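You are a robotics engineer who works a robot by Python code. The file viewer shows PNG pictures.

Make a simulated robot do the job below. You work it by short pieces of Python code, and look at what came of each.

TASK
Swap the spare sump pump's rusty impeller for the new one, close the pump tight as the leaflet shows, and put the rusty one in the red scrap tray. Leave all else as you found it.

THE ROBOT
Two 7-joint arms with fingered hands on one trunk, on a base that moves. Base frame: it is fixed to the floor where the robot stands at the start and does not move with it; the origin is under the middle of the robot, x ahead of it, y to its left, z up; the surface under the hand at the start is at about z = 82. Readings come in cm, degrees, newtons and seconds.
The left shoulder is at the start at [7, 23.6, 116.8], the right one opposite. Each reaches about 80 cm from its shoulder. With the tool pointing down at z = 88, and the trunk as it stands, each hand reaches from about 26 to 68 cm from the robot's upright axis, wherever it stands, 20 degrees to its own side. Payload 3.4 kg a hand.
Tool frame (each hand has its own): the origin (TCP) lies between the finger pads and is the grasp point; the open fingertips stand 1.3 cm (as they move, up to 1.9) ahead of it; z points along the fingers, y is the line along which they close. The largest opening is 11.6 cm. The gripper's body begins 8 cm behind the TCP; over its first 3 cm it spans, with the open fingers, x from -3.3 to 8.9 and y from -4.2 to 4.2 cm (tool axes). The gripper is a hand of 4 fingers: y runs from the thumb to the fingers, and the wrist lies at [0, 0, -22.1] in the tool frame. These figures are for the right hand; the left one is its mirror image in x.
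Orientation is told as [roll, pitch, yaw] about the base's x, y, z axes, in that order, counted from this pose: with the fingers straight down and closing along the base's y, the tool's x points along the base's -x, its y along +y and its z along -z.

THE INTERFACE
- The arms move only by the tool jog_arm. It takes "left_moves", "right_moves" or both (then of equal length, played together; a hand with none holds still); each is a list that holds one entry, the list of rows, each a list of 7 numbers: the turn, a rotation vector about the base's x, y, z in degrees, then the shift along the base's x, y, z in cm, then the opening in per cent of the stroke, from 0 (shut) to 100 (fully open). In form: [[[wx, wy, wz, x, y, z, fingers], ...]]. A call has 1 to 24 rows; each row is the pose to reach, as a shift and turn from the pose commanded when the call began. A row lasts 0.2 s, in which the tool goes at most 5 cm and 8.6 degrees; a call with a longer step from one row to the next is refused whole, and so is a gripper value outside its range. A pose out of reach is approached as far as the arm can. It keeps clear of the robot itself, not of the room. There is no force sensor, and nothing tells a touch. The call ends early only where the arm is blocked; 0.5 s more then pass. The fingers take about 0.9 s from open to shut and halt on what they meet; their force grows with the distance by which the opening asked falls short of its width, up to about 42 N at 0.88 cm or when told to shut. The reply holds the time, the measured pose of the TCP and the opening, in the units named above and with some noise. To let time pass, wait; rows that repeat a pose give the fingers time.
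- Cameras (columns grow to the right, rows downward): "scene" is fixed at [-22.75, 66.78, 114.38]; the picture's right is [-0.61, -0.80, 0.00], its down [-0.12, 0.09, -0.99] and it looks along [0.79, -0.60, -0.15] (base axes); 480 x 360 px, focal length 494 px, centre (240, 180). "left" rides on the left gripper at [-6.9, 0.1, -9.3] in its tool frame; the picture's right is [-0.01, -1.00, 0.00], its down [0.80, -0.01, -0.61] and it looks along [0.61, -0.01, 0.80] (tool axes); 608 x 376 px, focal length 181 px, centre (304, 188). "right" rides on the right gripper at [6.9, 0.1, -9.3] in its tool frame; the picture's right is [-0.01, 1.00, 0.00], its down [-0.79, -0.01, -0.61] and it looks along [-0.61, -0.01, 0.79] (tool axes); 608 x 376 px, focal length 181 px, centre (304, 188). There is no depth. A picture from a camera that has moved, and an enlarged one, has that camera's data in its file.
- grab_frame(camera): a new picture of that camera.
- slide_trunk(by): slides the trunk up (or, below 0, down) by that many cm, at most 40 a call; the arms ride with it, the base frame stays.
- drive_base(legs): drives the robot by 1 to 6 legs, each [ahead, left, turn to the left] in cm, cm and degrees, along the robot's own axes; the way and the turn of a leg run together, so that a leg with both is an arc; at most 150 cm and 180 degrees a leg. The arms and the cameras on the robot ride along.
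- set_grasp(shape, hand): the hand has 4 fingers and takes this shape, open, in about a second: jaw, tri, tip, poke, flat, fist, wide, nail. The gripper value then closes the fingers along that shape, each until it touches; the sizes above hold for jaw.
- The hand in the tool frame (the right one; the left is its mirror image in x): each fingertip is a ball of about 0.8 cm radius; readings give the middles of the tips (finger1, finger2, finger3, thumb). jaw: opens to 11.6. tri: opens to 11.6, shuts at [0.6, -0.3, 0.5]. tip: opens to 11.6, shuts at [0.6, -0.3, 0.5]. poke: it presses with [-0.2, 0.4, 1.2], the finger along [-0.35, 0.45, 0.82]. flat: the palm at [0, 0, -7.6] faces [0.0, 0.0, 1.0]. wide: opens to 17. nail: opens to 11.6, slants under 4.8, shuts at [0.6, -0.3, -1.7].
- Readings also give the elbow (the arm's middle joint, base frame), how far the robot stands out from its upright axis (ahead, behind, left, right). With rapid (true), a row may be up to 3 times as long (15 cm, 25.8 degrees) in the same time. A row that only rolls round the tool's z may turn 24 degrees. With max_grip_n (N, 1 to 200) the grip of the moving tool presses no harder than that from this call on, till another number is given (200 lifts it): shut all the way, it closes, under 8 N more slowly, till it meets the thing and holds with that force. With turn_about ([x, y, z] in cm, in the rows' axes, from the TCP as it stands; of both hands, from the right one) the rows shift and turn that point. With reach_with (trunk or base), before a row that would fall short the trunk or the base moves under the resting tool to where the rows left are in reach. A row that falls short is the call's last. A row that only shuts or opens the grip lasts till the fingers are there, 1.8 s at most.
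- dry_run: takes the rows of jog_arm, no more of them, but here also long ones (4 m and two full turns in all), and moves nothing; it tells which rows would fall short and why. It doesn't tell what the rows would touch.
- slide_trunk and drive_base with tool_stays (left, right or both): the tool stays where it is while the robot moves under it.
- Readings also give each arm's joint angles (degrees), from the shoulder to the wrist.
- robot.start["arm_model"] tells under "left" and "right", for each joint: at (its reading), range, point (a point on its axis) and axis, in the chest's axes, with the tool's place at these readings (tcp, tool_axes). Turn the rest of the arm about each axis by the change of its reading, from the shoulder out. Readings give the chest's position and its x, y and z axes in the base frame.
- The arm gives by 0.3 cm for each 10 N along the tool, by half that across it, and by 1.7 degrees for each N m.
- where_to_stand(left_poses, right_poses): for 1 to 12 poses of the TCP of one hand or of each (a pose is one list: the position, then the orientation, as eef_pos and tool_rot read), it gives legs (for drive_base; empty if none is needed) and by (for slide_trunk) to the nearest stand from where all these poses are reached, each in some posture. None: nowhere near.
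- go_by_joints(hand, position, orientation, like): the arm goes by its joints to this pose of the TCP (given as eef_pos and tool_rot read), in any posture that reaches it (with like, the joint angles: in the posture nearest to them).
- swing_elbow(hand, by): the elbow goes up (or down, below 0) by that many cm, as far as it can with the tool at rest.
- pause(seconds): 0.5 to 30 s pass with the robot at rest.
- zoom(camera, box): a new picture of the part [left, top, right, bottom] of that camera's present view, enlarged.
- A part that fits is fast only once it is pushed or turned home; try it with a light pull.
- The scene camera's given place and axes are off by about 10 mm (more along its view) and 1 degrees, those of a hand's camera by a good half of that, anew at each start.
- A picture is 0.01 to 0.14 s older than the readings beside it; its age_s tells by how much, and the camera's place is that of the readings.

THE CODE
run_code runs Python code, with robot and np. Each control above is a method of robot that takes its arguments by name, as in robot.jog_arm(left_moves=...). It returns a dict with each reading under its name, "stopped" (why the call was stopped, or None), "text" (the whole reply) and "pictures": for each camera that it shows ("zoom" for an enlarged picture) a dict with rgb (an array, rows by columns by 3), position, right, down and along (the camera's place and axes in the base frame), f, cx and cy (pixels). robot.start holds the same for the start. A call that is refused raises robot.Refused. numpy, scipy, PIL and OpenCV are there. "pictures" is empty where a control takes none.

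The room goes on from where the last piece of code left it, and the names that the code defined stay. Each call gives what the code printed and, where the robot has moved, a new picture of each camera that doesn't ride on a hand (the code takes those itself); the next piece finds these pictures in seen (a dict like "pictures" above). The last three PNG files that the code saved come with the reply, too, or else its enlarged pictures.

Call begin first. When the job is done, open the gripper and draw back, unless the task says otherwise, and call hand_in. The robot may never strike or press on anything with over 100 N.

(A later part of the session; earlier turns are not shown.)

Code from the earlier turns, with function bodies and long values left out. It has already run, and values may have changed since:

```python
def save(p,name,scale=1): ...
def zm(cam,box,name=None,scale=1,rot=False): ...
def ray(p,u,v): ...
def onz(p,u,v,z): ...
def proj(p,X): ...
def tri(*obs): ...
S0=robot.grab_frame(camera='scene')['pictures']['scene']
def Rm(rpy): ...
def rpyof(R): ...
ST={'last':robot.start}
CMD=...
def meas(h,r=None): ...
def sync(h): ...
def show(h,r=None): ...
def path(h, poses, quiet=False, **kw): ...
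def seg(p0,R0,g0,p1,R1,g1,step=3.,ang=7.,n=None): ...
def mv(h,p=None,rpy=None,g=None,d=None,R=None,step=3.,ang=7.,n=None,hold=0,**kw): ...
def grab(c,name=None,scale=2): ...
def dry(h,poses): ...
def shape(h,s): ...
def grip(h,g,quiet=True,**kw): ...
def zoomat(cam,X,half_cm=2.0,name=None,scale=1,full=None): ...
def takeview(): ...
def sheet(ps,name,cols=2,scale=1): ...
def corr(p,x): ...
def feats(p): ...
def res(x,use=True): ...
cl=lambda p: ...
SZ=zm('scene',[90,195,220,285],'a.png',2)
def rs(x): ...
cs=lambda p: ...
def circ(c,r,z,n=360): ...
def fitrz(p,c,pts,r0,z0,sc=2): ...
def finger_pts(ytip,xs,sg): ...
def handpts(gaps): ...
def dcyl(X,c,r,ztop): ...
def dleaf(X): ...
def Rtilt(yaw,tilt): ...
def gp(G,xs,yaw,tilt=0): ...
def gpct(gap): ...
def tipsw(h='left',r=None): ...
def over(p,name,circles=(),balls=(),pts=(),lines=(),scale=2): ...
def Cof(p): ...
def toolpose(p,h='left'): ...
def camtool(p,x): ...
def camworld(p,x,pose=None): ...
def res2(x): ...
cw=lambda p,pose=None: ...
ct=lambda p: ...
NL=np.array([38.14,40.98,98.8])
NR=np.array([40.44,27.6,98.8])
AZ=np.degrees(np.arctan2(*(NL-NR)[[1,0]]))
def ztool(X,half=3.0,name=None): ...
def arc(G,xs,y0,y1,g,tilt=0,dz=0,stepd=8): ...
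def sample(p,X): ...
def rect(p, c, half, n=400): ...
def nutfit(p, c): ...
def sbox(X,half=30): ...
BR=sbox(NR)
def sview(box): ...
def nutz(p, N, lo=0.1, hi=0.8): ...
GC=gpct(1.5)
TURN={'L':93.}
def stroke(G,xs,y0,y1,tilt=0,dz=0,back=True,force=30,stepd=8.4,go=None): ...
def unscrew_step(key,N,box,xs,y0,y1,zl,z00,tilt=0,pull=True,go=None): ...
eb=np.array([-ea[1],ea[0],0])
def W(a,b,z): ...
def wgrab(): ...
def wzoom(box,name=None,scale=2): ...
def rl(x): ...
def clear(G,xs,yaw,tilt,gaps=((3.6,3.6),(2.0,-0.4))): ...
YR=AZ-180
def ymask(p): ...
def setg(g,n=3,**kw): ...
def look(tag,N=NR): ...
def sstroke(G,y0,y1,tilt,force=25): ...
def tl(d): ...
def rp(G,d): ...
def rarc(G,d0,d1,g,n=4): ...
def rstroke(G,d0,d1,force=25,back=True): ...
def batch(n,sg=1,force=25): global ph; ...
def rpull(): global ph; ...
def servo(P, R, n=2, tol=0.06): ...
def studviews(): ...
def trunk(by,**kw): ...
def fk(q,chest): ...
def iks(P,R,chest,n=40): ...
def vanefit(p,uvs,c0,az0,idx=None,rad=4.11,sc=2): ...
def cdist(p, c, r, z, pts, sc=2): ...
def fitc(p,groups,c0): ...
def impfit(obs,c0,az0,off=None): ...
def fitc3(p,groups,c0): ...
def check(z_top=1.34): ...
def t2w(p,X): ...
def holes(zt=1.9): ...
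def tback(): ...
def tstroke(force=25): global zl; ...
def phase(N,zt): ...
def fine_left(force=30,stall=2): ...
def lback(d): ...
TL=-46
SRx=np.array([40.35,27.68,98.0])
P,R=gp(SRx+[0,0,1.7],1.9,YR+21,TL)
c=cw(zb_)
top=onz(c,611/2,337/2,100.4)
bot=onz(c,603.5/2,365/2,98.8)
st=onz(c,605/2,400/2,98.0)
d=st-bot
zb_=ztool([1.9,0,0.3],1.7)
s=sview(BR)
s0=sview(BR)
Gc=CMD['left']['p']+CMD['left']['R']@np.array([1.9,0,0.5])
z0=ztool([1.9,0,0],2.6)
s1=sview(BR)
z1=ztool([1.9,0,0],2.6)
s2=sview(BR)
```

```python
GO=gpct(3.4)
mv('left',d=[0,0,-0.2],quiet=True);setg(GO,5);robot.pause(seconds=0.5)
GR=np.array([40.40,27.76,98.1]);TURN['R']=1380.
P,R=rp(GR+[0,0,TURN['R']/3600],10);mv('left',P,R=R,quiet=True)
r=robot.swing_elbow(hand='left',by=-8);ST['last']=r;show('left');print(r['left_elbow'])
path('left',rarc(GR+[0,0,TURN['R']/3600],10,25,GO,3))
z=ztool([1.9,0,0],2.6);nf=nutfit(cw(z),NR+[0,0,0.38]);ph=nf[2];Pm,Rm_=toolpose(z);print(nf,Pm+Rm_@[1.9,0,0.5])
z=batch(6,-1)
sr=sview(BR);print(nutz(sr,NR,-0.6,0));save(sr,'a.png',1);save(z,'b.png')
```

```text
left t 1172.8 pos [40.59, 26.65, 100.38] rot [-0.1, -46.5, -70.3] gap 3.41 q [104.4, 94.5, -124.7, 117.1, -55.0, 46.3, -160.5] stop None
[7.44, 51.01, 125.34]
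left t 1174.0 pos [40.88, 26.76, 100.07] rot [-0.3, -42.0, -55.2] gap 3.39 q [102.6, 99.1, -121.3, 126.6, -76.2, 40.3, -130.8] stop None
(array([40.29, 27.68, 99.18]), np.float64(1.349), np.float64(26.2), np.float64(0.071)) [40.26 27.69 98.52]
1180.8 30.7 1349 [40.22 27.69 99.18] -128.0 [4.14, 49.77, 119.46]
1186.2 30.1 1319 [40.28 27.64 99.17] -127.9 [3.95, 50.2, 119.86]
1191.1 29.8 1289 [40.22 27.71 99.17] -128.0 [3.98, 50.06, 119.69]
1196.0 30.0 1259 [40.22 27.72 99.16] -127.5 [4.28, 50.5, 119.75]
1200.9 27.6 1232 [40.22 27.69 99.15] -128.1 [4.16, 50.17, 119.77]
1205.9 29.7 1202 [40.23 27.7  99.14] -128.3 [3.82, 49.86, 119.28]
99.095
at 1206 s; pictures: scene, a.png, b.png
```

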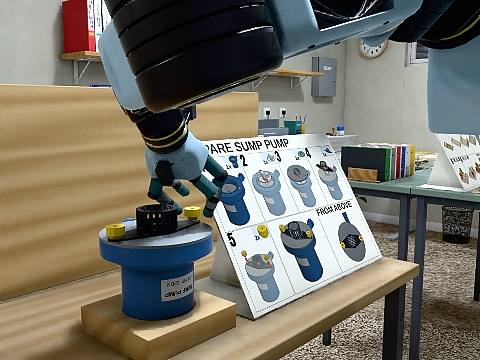

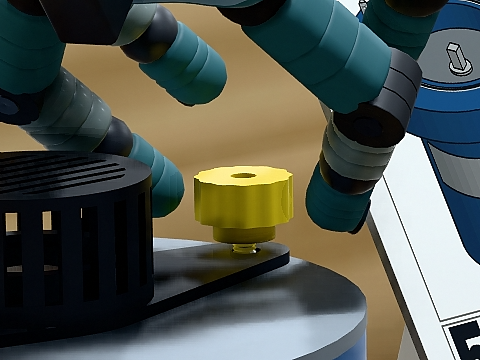

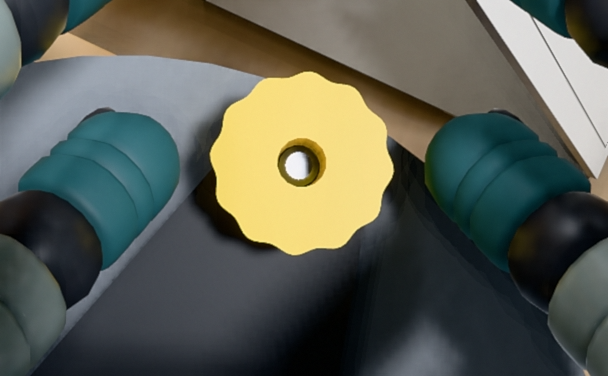

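```python
z=batch(18,-1)
sr=sview(BR);print(nutz(sr,NR,-0.6,0));save(sr,'a.png',1);save(z,'b.png')
```

```text
1211.1 31.2 1171 [40.26 27.77 99.13] -128.2 [3.77, 50.27, 119.93]
1216.0 29.6 1141 [40.25 27.73 99.13] -128.3 [4.07, 49.9, 120.05]
1221.1 27.3 1114 [40.23 27.7  99.12] -127.5 [4.1, 50.07, 118.84]
1226.2 32.9 1081 [40.29 27.7  99.11] -127.7 [3.96, 49.9, 119.26]
1231.1 31.3 1050 [40.24 27.7  99.1 ] -127.9 [4.04, 50.07, 119.18]
1236.4 29.1 1021 [40.31 27.7  99.09] -127.9 [4.06, 50.4, 119.36]
1241.4 19.8 1001 [40.31 27.68 99.08] -127.9 [4.24, 50.06, 119.71]
1246.3 14.7 986 [40.26 27.74 99.08] -128.4 [4.46, 50.12, 120.04]
1251.3 24.8 961 [40.3  27.7  99.07] -127.7 [4.21, 50.22, 119.71]
1256.5 30.5 931 [40.23 27.58 99.07] -128.2 [3.92, 50.22, 120.3]
1262.0 31.1 900 [40.23 27.57 99.06] -128.1 [4.1, 50.47, 120.4]
1267.6 30.3 870 [40.22 27.68 99.05] -128.7 [4.09, 49.82, 120.05]
1272.7 28.6 841 [40.23 27.64 99.04] -128.7 [3.92, 49.98, 119.92]
1278.1 31.7 809 [40.29 27.74 99.03] -128.7 [4.21, 50.27, 119.82]
1283.1 27.7 782 [40.27 27.68 99.02] -128.2 [4.07, 50.36, 119.86]
1288.5 30.1 751 [40.26 27.68 99.02] -128.4 [3.77, 50.11, 119.9]
1293.8 29.1 722 [40.29 27.64 99.01] -128.2 [4.07, 50.09, 120.37]
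1298.9 31.8 691 [40.26 27.59 99.  ] -128.6 [4.28, 50.17, 120.07]
98.952
at 1299 s; pictures: scene, a.png, b.png
```

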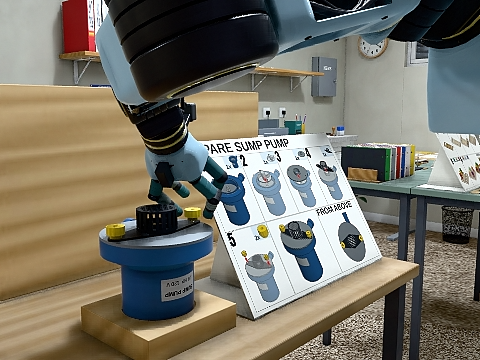

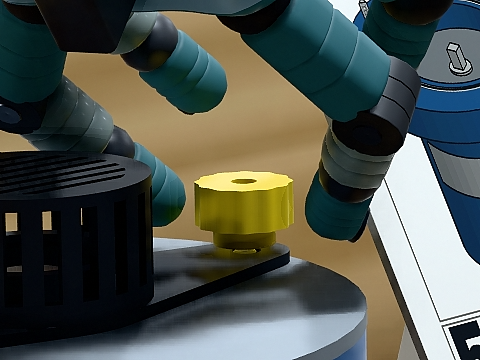

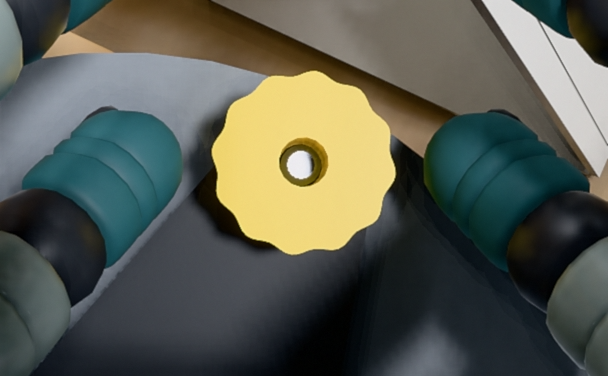

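```python
z=batch(18,-1)
sr=sview(BR);print(nutz(sr,NR,-0.6,0));save(sr,'a.png',1);save(z,'b.png')
```

```text
1304.0 27.7 663 [40.22 27.64 98.99] -128.2 [4.4, 50.14, 119.91]
1309.0 31.6 631 [40.21 27.78 98.98] -128.1 [4.12, 50.06, 119.79]
1314.0 30.0 601 [40.23 27.72 98.98] -128.6 [4.54, 50.14, 119.87]
1319.4 30.2 571 [40.26 27.58 98.97] -128.4 [4.16, 50.07, 119.8]
1324.8 30.3 541 [40.26 27.57 98.96] -128.5 [4.29, 50.17, 119.89]
1330.5 30.6 510 [40.25 27.67 98.95] -128.0 [4.34, 50.1, 119.87]
1335.5 29.2 481 [40.26 27.68 98.94] -128.3 [4.02, 50.26, 119.88]
1340.9 31.7 449 [40.26 27.67 98.93] -128.4 [4.44, 49.93, 120.15]
1346.2 29.4 420 [40.29 27.68 98.92] -128.0 [4.44, 49.93, 120.15]
1351.5 29.9 390 [40.27 27.64 98.92] -128.1 [4.14, 50.03, 119.94]
1356.6 27.0 363 [40.29 27.64 98.91] -128.2 [4.34, 50.33, 120.07]
1361.6 31.6 331 [40.21 27.69 98.9 ] -128.6 [4.11, 49.97, 119.87]
1366.7 28.1 303 [40.24 27.69 98.89] -128.7 [4.31, 50.31, 120.24]
1371.7 35.9 267 [40.23 27.74 98.88] -128.7 [3.91, 50.21, 120.05]
1377.0 31.6 236 [40.23 27.72 98.87] -128.5 [4.11, 50.27, 119.68]
1382.1 25.6 210 [40.23 27.64 98.87] -128.8 [4.15, 50.1, 119.73]
1387.3 29.2 181 [40.24 27.64 98.86] -129.0 [4.26, 50.29, 120.23]
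1392.3 29.3 152 [40.27 27.69 98.85] -128.5 [4.26, 50.47, 120.34]
98.81
at 1392 s; pictures: scene, a.png, b.png
```

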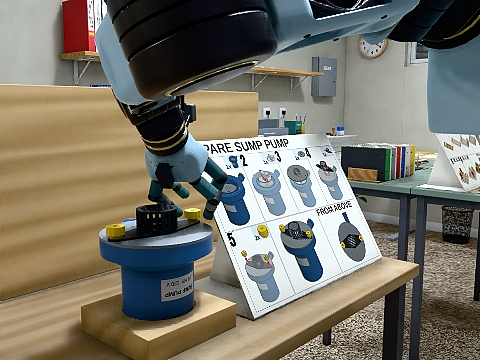

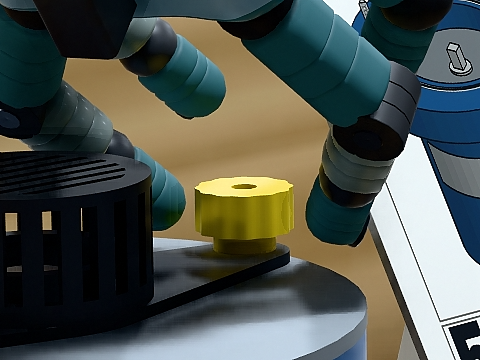

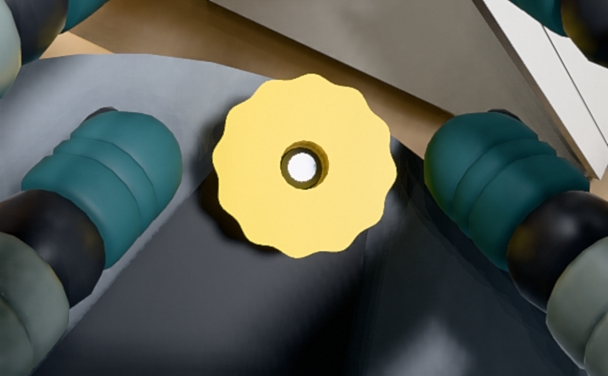

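```python
def fine_right(force=30):
    G=GR+[0,0,0.02];nf0,_=phase(NR,98.8);p0=nf0[2];inc=[]
    path('left',[(*rp(G,25),GC)]*4,quiet=True,max_grip_n=force)
    ds=[25,15.3,5.7,-4]
    for a,b in zip(ds,ds[1:]):
        r=path('left',rarc(G,a,b,GC,2),quiet=True)
        if r['stopped']: raise RuntimeError('stopped')
        nf,z=phase(NR,98.8);dd=(p0-nf[2]+10)%30-10;p0=nf[2];inc.append(round(float(dd),1))
    cc=nf[0]
    path('left',[(*rp(G,-4),GO)]*4+rarc(G,-4,25,GO),quiet=True)
    nf,z2=phase(NR,98.8);dd=(p0-nf[2]+15)%30-15;inc.append(round(float(dd),1));TURN['R']-=sum(inc)
    print(inc,round(sum(inc),1),round(TURN['R']),cc,nf[0],nf[2],nutz(sview(BR),NR,-0.6,0))
    return sum(inc),z
for i in range(9):
    t_,z=fine_right()
    if t_<12: break
save(z,'b.png');save(sview(BR),'a.png')
```

```text
[16.3, 4.4, 9.8, 1.6] 32.1 120 [40.32 27.65 98.8 ] [40.22 27.73 98.8 ] 26.6 98.803
[12.8, 5.7, 10.9, 0.3] 29.7 90 [40.38 27.72 98.8 ] [40.21 27.71 98.8 ] 26.9 98.791
[14.4, 5.5, 10.3, 0.4] 30.6 59 [40.27 27.77 98.8 ] [40.24 27.64 98.8 ] 26.3 98.78
[13.5, 4.9, 10.5, 0.4] 29.3 30 [40.19 27.78 98.8 ] [40.21 27.69 98.8 ] 27.0 98.775
[14.8, 5.5, 9.7, 0.0] 30.0 0 [40.27 27.76 98.8 ] [40.25 27.81 98.8 ] 27.0 98.767
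[14.4, 6.5, 9.5, -0.5] 29.9 -30 [40.23 27.69 98.8 ] [40.21 27.69 98.8 ] 27.1 98.758
[14.2, 7.1, 8.5, 0.0] 29.8 -60 [40.28 27.75 98.8 ] [40.28 27.68 98.8 ] 27.4 98.751
[14.2, 4.9, 6.1, 1.0] 26.2 -86 [40.3  27.74 98.8 ] [40.21 27.8  98.8 ] 1.4 98.749
[-7.7, 11.7, 5.7, -1.1] 8.6 -95 [40.22 27.77 98.8 ] [40.24 27.63 98.8 ] 22.8 98.746
at 1470 s; pictures: scene, b.png, a.png
```

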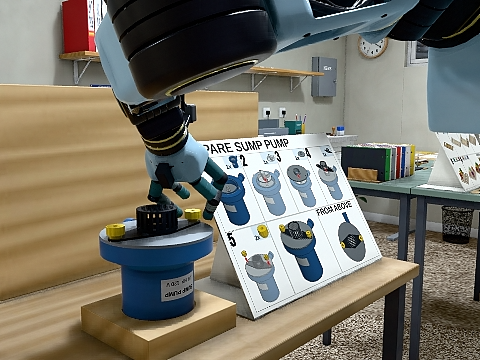

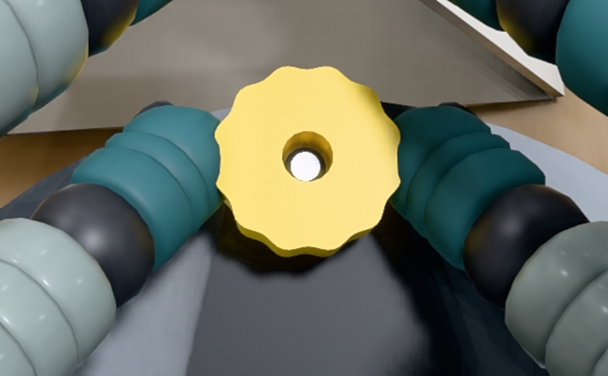

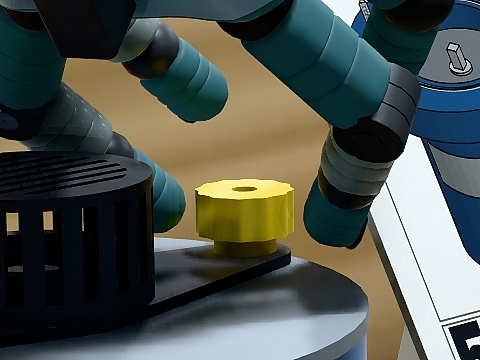

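```python
GR=np.array([40.36,27.78,98.1])
for i in range(4):
    t_,z=fine_right(38)
    if t_<4: break
save(z,'b.png');save(sview([90,190,220,285]),'a.png',2)
```

```text
[9.6, 6.3, 3.5, 2.5] 21.9 -116 [40.29 27.72 98.8 ] [40.36 27.74 98.8 ] 0.9 98.743
[-7.7, 5.7, 4.5, -0.5] 2.0 -118 [40.22 27.82 98.8 ] [40.25 27.71 98.8 ] 29.7 98.742
at 1486 s; pictures: scene, b.png, a.png
```

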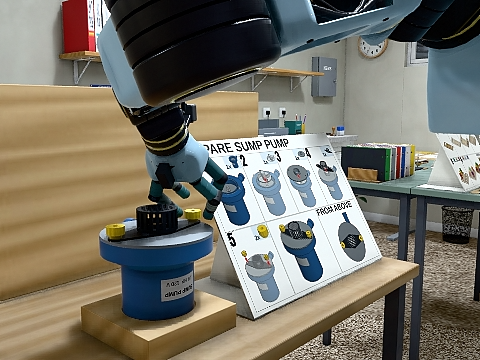

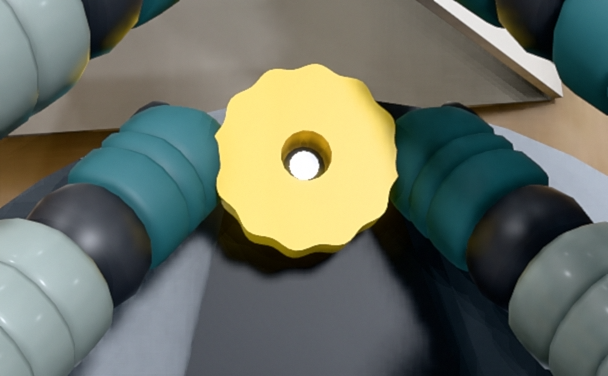

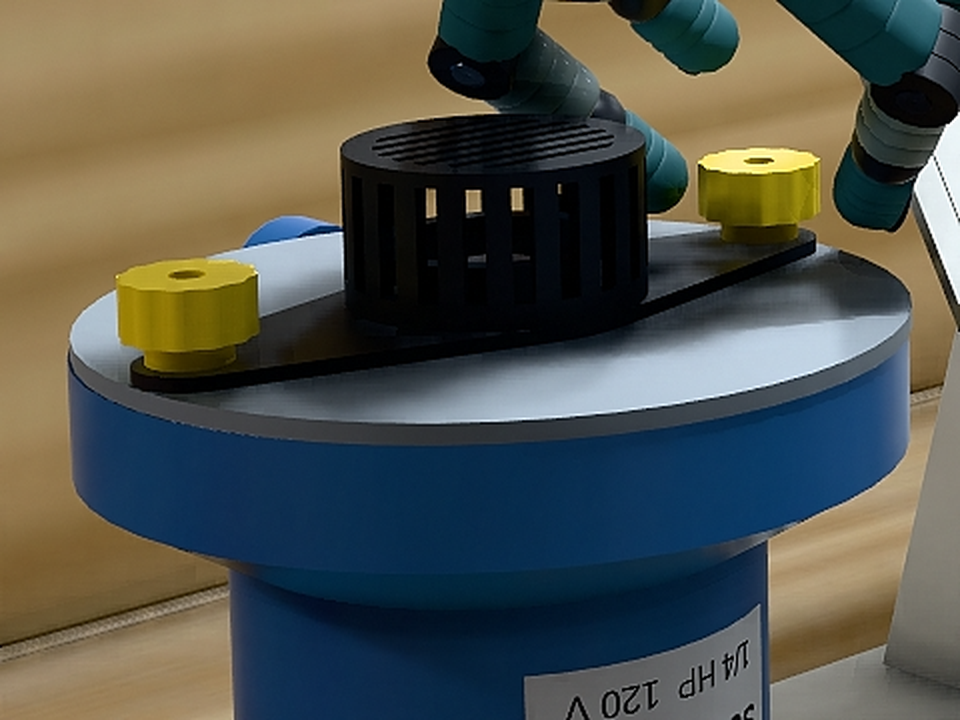

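```python
def fine_right2(force=38,ds=(25,20,14,8,2,-4)):
    G=GR+[0,0,0.02];nf0,_=phase(NR,98.8);p0=nf0[2];inc=[];zs=[]
    path('left',rarc(G,25,ds[0],GO,1),quiet=True)
    path('left',[(*rp(G,ds[0]),GC)]*5,quiet=True,max_grip_n=force);robot.pause(seconds=0.5)
    def m():
        nonlocal p0
        nf,z=phase(NR,98.8);dd=(p0-nf[2]+15)%30-15;p0=nf[2];inc.append(round(float(dd),1));zs.append(z);return nf
    m()
    for a,b in zip(ds,ds[1:]):
        r=path('left',rarc(G,a,b,GC,2),quiet=True);nf=m()
    path('left',[(*rp(G,ds[-1]),GO)]*5,quiet=True);robot.pause(seconds=0.5);m()
    path('left',rarc(G,ds[-1],25,GO),quiet=True);nf=m()
    print(nf0[2],inc,round(sum(inc),1),nf[0],nutz(sview(BR),NR,-0.6,0));return sum(inc),zs
t_,zs=fine_right2();sheet(zs,'a.png',3,0.7)
t_,zs=fine_right2()
```

```text
29.7 [3.3, -11.4, 9.3, 0.2, -0.4, 3.3, 0.0, -0.3] 4.0 [40.2  27.69 98.8 ] 98.743
25.7 [0.5, -1.5, 2.9, -0.8, -0.5, 1.4, -0.2, -0.5] 1.3 [40.2  27.71 98.8 ] 98.742
at 1514 s; pictures: scene, a.png
```

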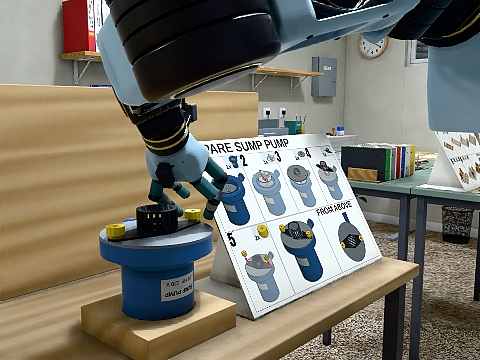

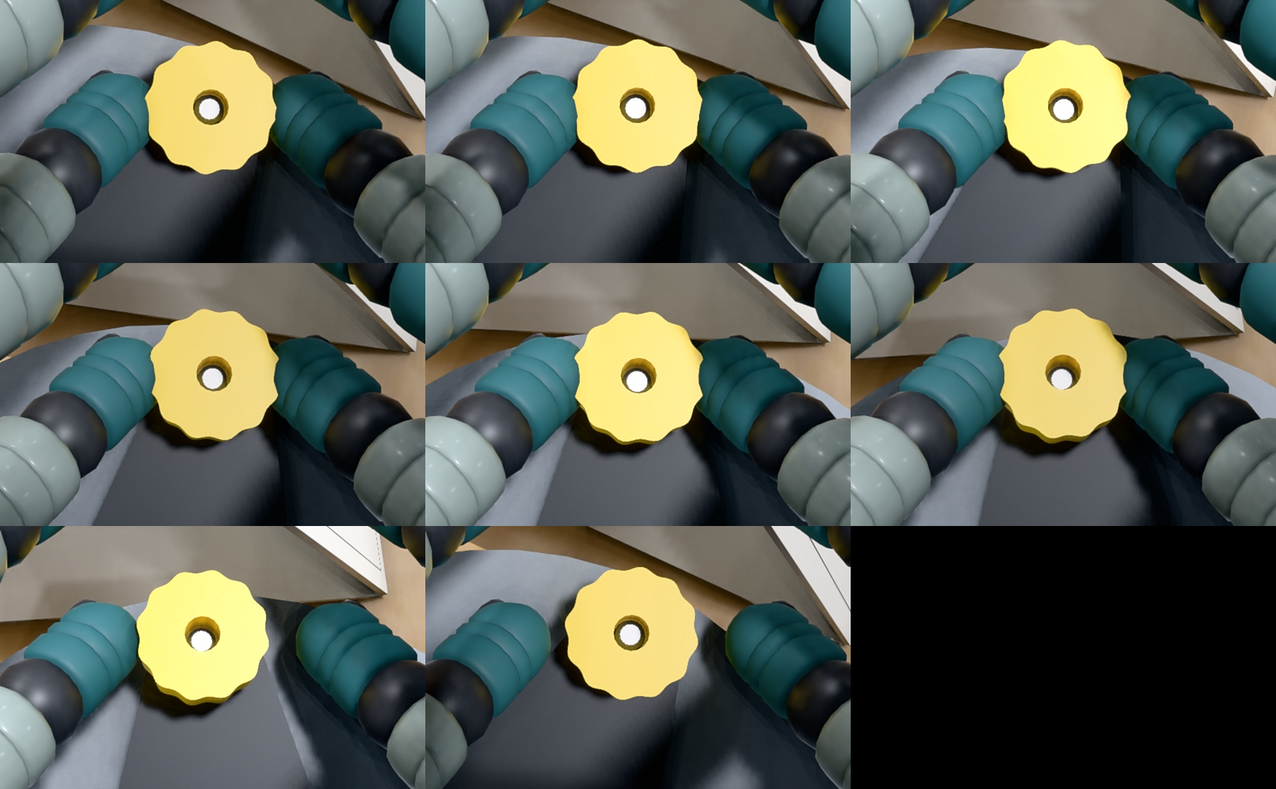

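```python
path('left',rarc(GR+[0,0,0.02],25,15,GO,2),quiet=True)
mv('left',d=[0,0,1.5],step=0.5,quiet=True);mv('left',d=eb*1.0+[0,0,2.5],step=1,quiet=True);mv('left',d=eb*6+[0,0,7],step=2.5,quiet=True)
GO=gpct(3.7)
mv('left',W(0,7,109),[0,-10,10],g=GO,quiet=True)
P,R=gp(NL+[0,0,5],1.9,AZ+20);mv('left',P,R=R,hold=1);print(ST['last']['left_elbow'])
z=ztool([1.9,0,5.5],2.5);nf=nutfit(cw(z),NL);print(nf);save(z,'a.png')
```

```text
left t 1526.3 pos [37.01, 42.52, 104.27] rot [0.1, 0.2, 119.6] gap 3.63 q [-44.0, 83.3, 46.6, 116.6, -93.2, 94.2, 51.4] stop None
[7.72, 50.82, 124.46]
(array([38.16, 41.07, 98.8 ]), np.float64(1.245), np.float64(26.7), np.float64(0.038))
at 1526 s; pictures: scene, a.png
```

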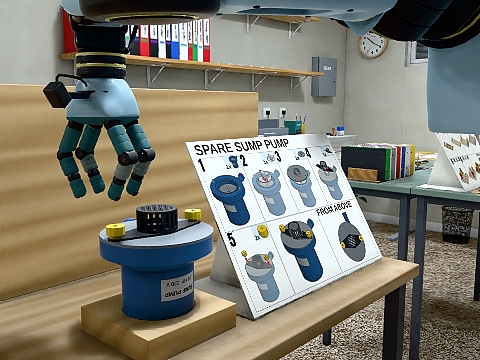

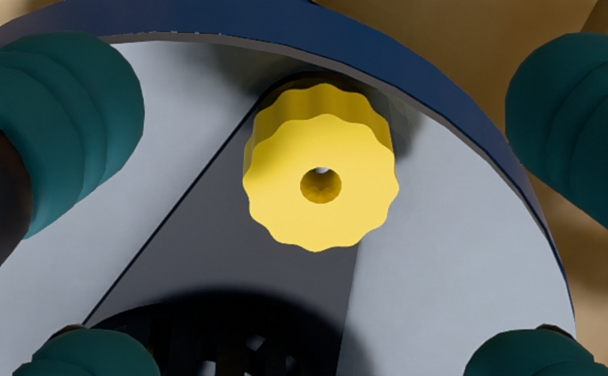

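```python
y0=131.7
P,R=gp(nf[0]+[0,0,0.6],1.9,y0);servo(P,R);mv('left',d=[0,0,-1.22],step=0.3,hold=2,quiet=True)
Gc=CMD['left']['p']+CMD['left']['R']@np.array([1.9,0,0.5]);print(Gc)
def fine_left2(y0,n=7,force=38):
    nf0,z=phase(NL,98.8);p0=nf0[2];inc=[];zs=[z]
    setg(GC,5,max_grip_n=force);robot.pause(seconds=0.5)
    def m():
        nonlocal p0
        nf,z=phase(NL,98.8);dd=(p0-nf[2]+15)%30-15;p0=nf[2];inc.append(round(float(dd),1));zs.append(z);return nf
    m();y=y0
    for k in range(n):
        r=path('left',arc(Gc,1.9,y,y-7,GC,0,0,3.5),quiet=True);y-=7;nf=m()
        if k>=3 and sum(inc[-3:])<4: break
    setg(GO,5);robot.pause(seconds=0.7);nf=m()
    print(nf0[2],inc,round(sum(inc),1),nf);return y,nf,zs
y,nf,zs=fine_left2(y0);sheet(zs,'a.png',3,0.7)
```

```text
at [36.83 42.44 99.91] err [-0.06 -0.05  0.01] [  0.22  -0.   131.25]
[38.34 41.14 98.19]
26.7 [-0.2, 0.4, 0.5, -0.2, 0.1, -0.4] 0.2 (array([38.25, 41.09, 98.8 ]), np.float64(1.239), np.float64(26.5), np.float64(0.037))
at 1539 s; pictures: scene, a.png
```

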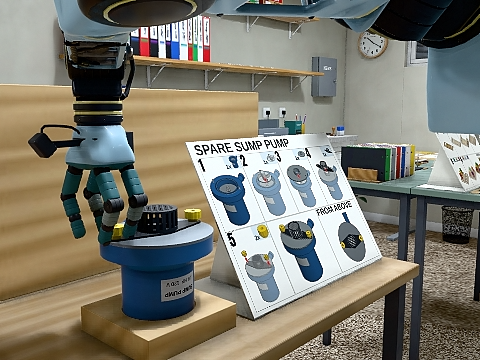

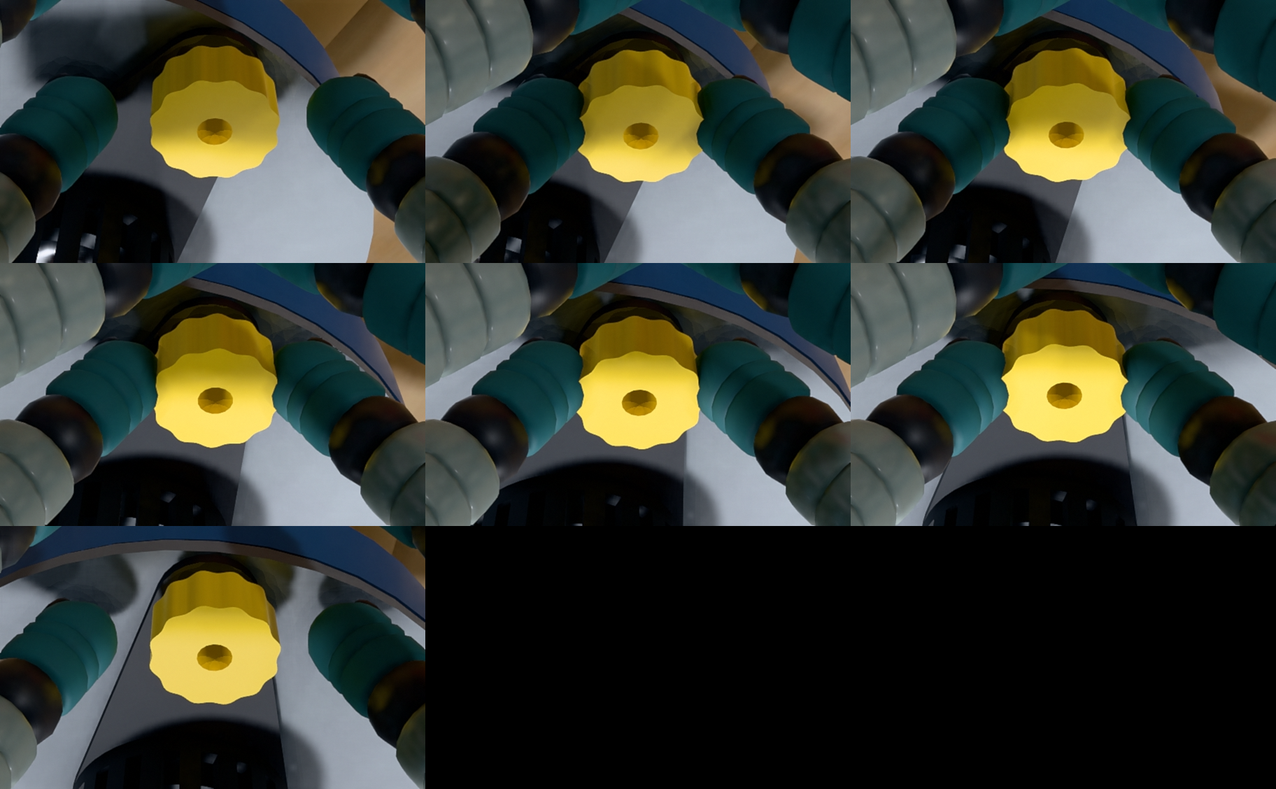

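```python
mv('left',d=[0,0,3],step=0.8,quiet=True);mv('left',d=[0,0,10],step=3,quiet=True)
mv('left',[40,46,119],[0,-30,10],g=100,hold=2)
f=wgrab();save(f,'a.png',2)
mv('left',[34,46,122],[0,-20,10],hold=1)
S1=grab('scene');SZ3=robot.zoom(camera='scene',box=[90,195,220,285])['pictures']['zoom']
sheet([S0,S1,SZ,SZ3],'b.png',2,1.3)
print([nutz(cs(p),N,-0.5,0.5) for N in (NL,NR) for p in (SZ,SZ3)])
print(ST['last']['text'][:200])
```

```text
left t 1545.4 pos [39.86, 46.03, 118.85] rot [-0.1, -29.9, 9.8] gap 11.6 q [-29.0, 71.0, 63.0, 124.7, -101.0, 99.4, -64.6] stop None
left t 1546.6 pos [33.82, 45.93, 122.03] rot [0.0, -19.9, 9.6] gap 11.6 q [-30.4, 73.6, 74.0, 122.9, -90.1, 115.5, -63.6] stop None
[98.731, 98.817, 98.8, 98.731]
t: 1546.6
left_eef_pos: [33.82, 45.93, 122.03]
left_tool_rot: [0.0, -19.9, 9.6]
left_finger_gap: 11.6
left_shape: jaw
left_fingertips: [[-1.87, 6.64, 0.49], [1.89, 6.6, 0.46], [1.88, -6.63, 0.48], [-1
at 1547 s; pictures: scene, a.png, b.png
```

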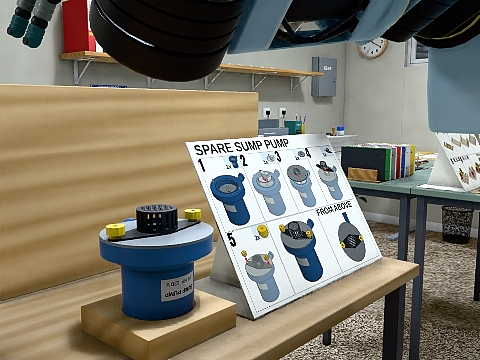

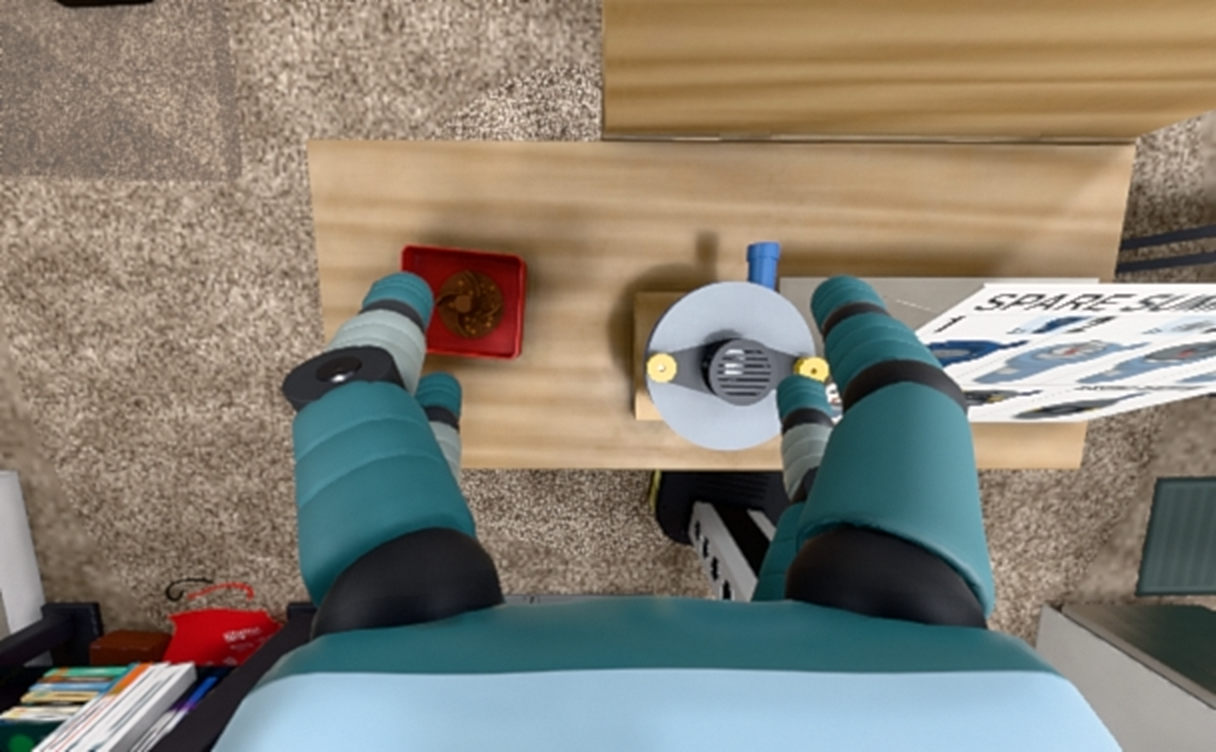

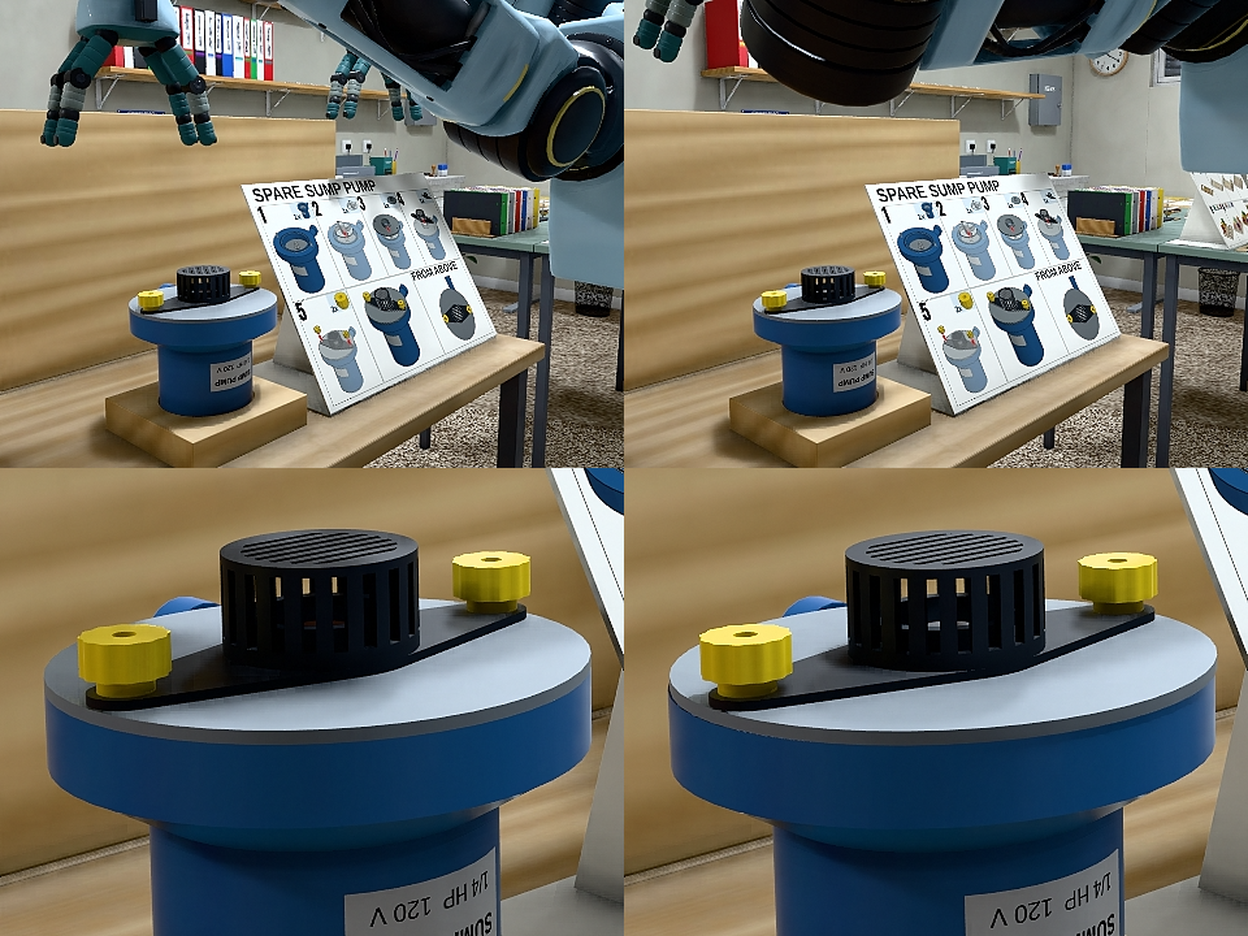

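```python
cr=lambda p,r0,c0: np.asarray(p['rgb'])[r0:r0+100,c0:c0+120]
sheet([cr(SZ,100,40),cr(SZ3,100,40),cr(SZ,40,310),cr(SZ3,40,310)],'a.png',2,5)
```

```text
at 1547 s; pictures: a.png
```

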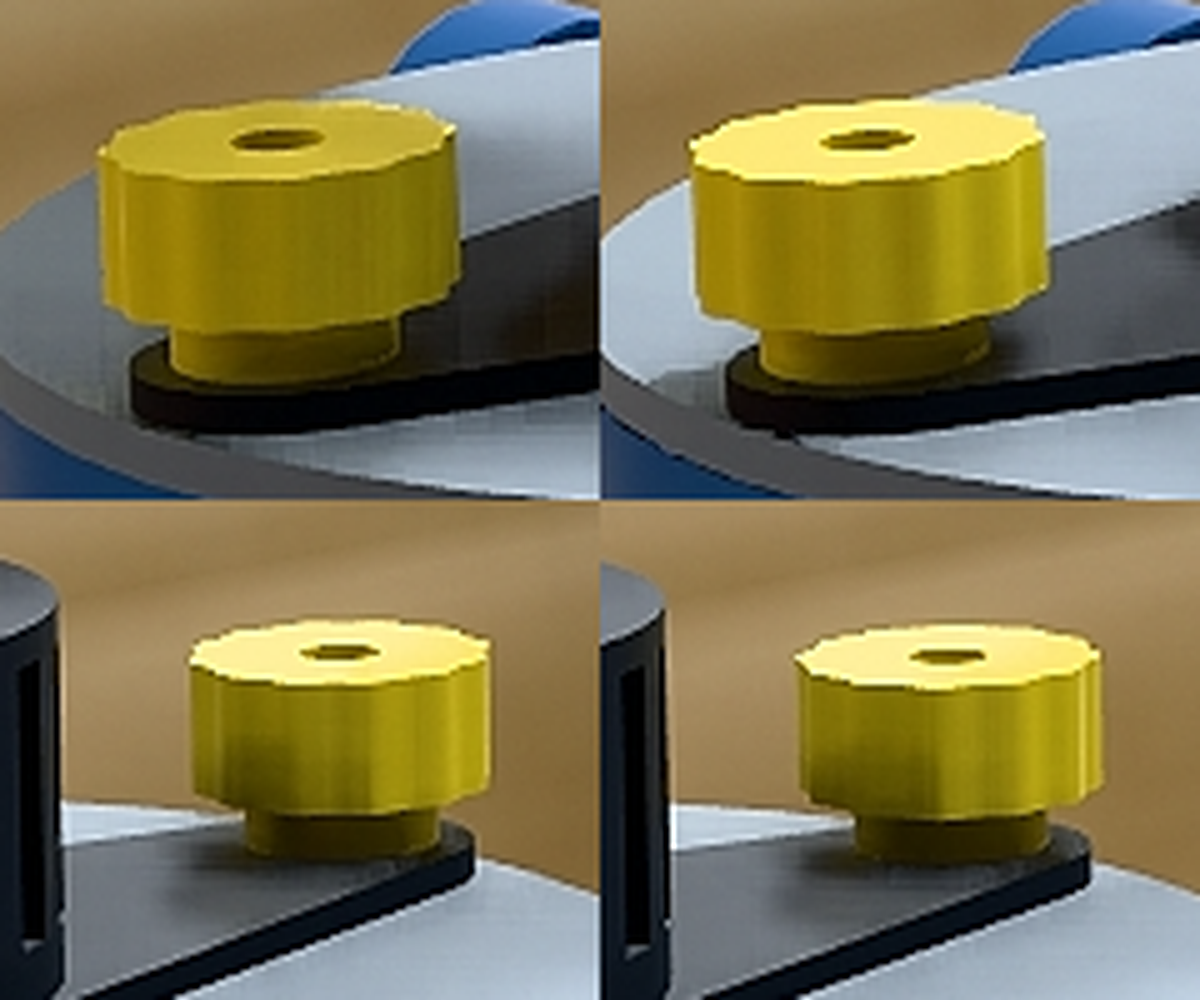

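Request:
hand_in()

```text
Handed in.
```

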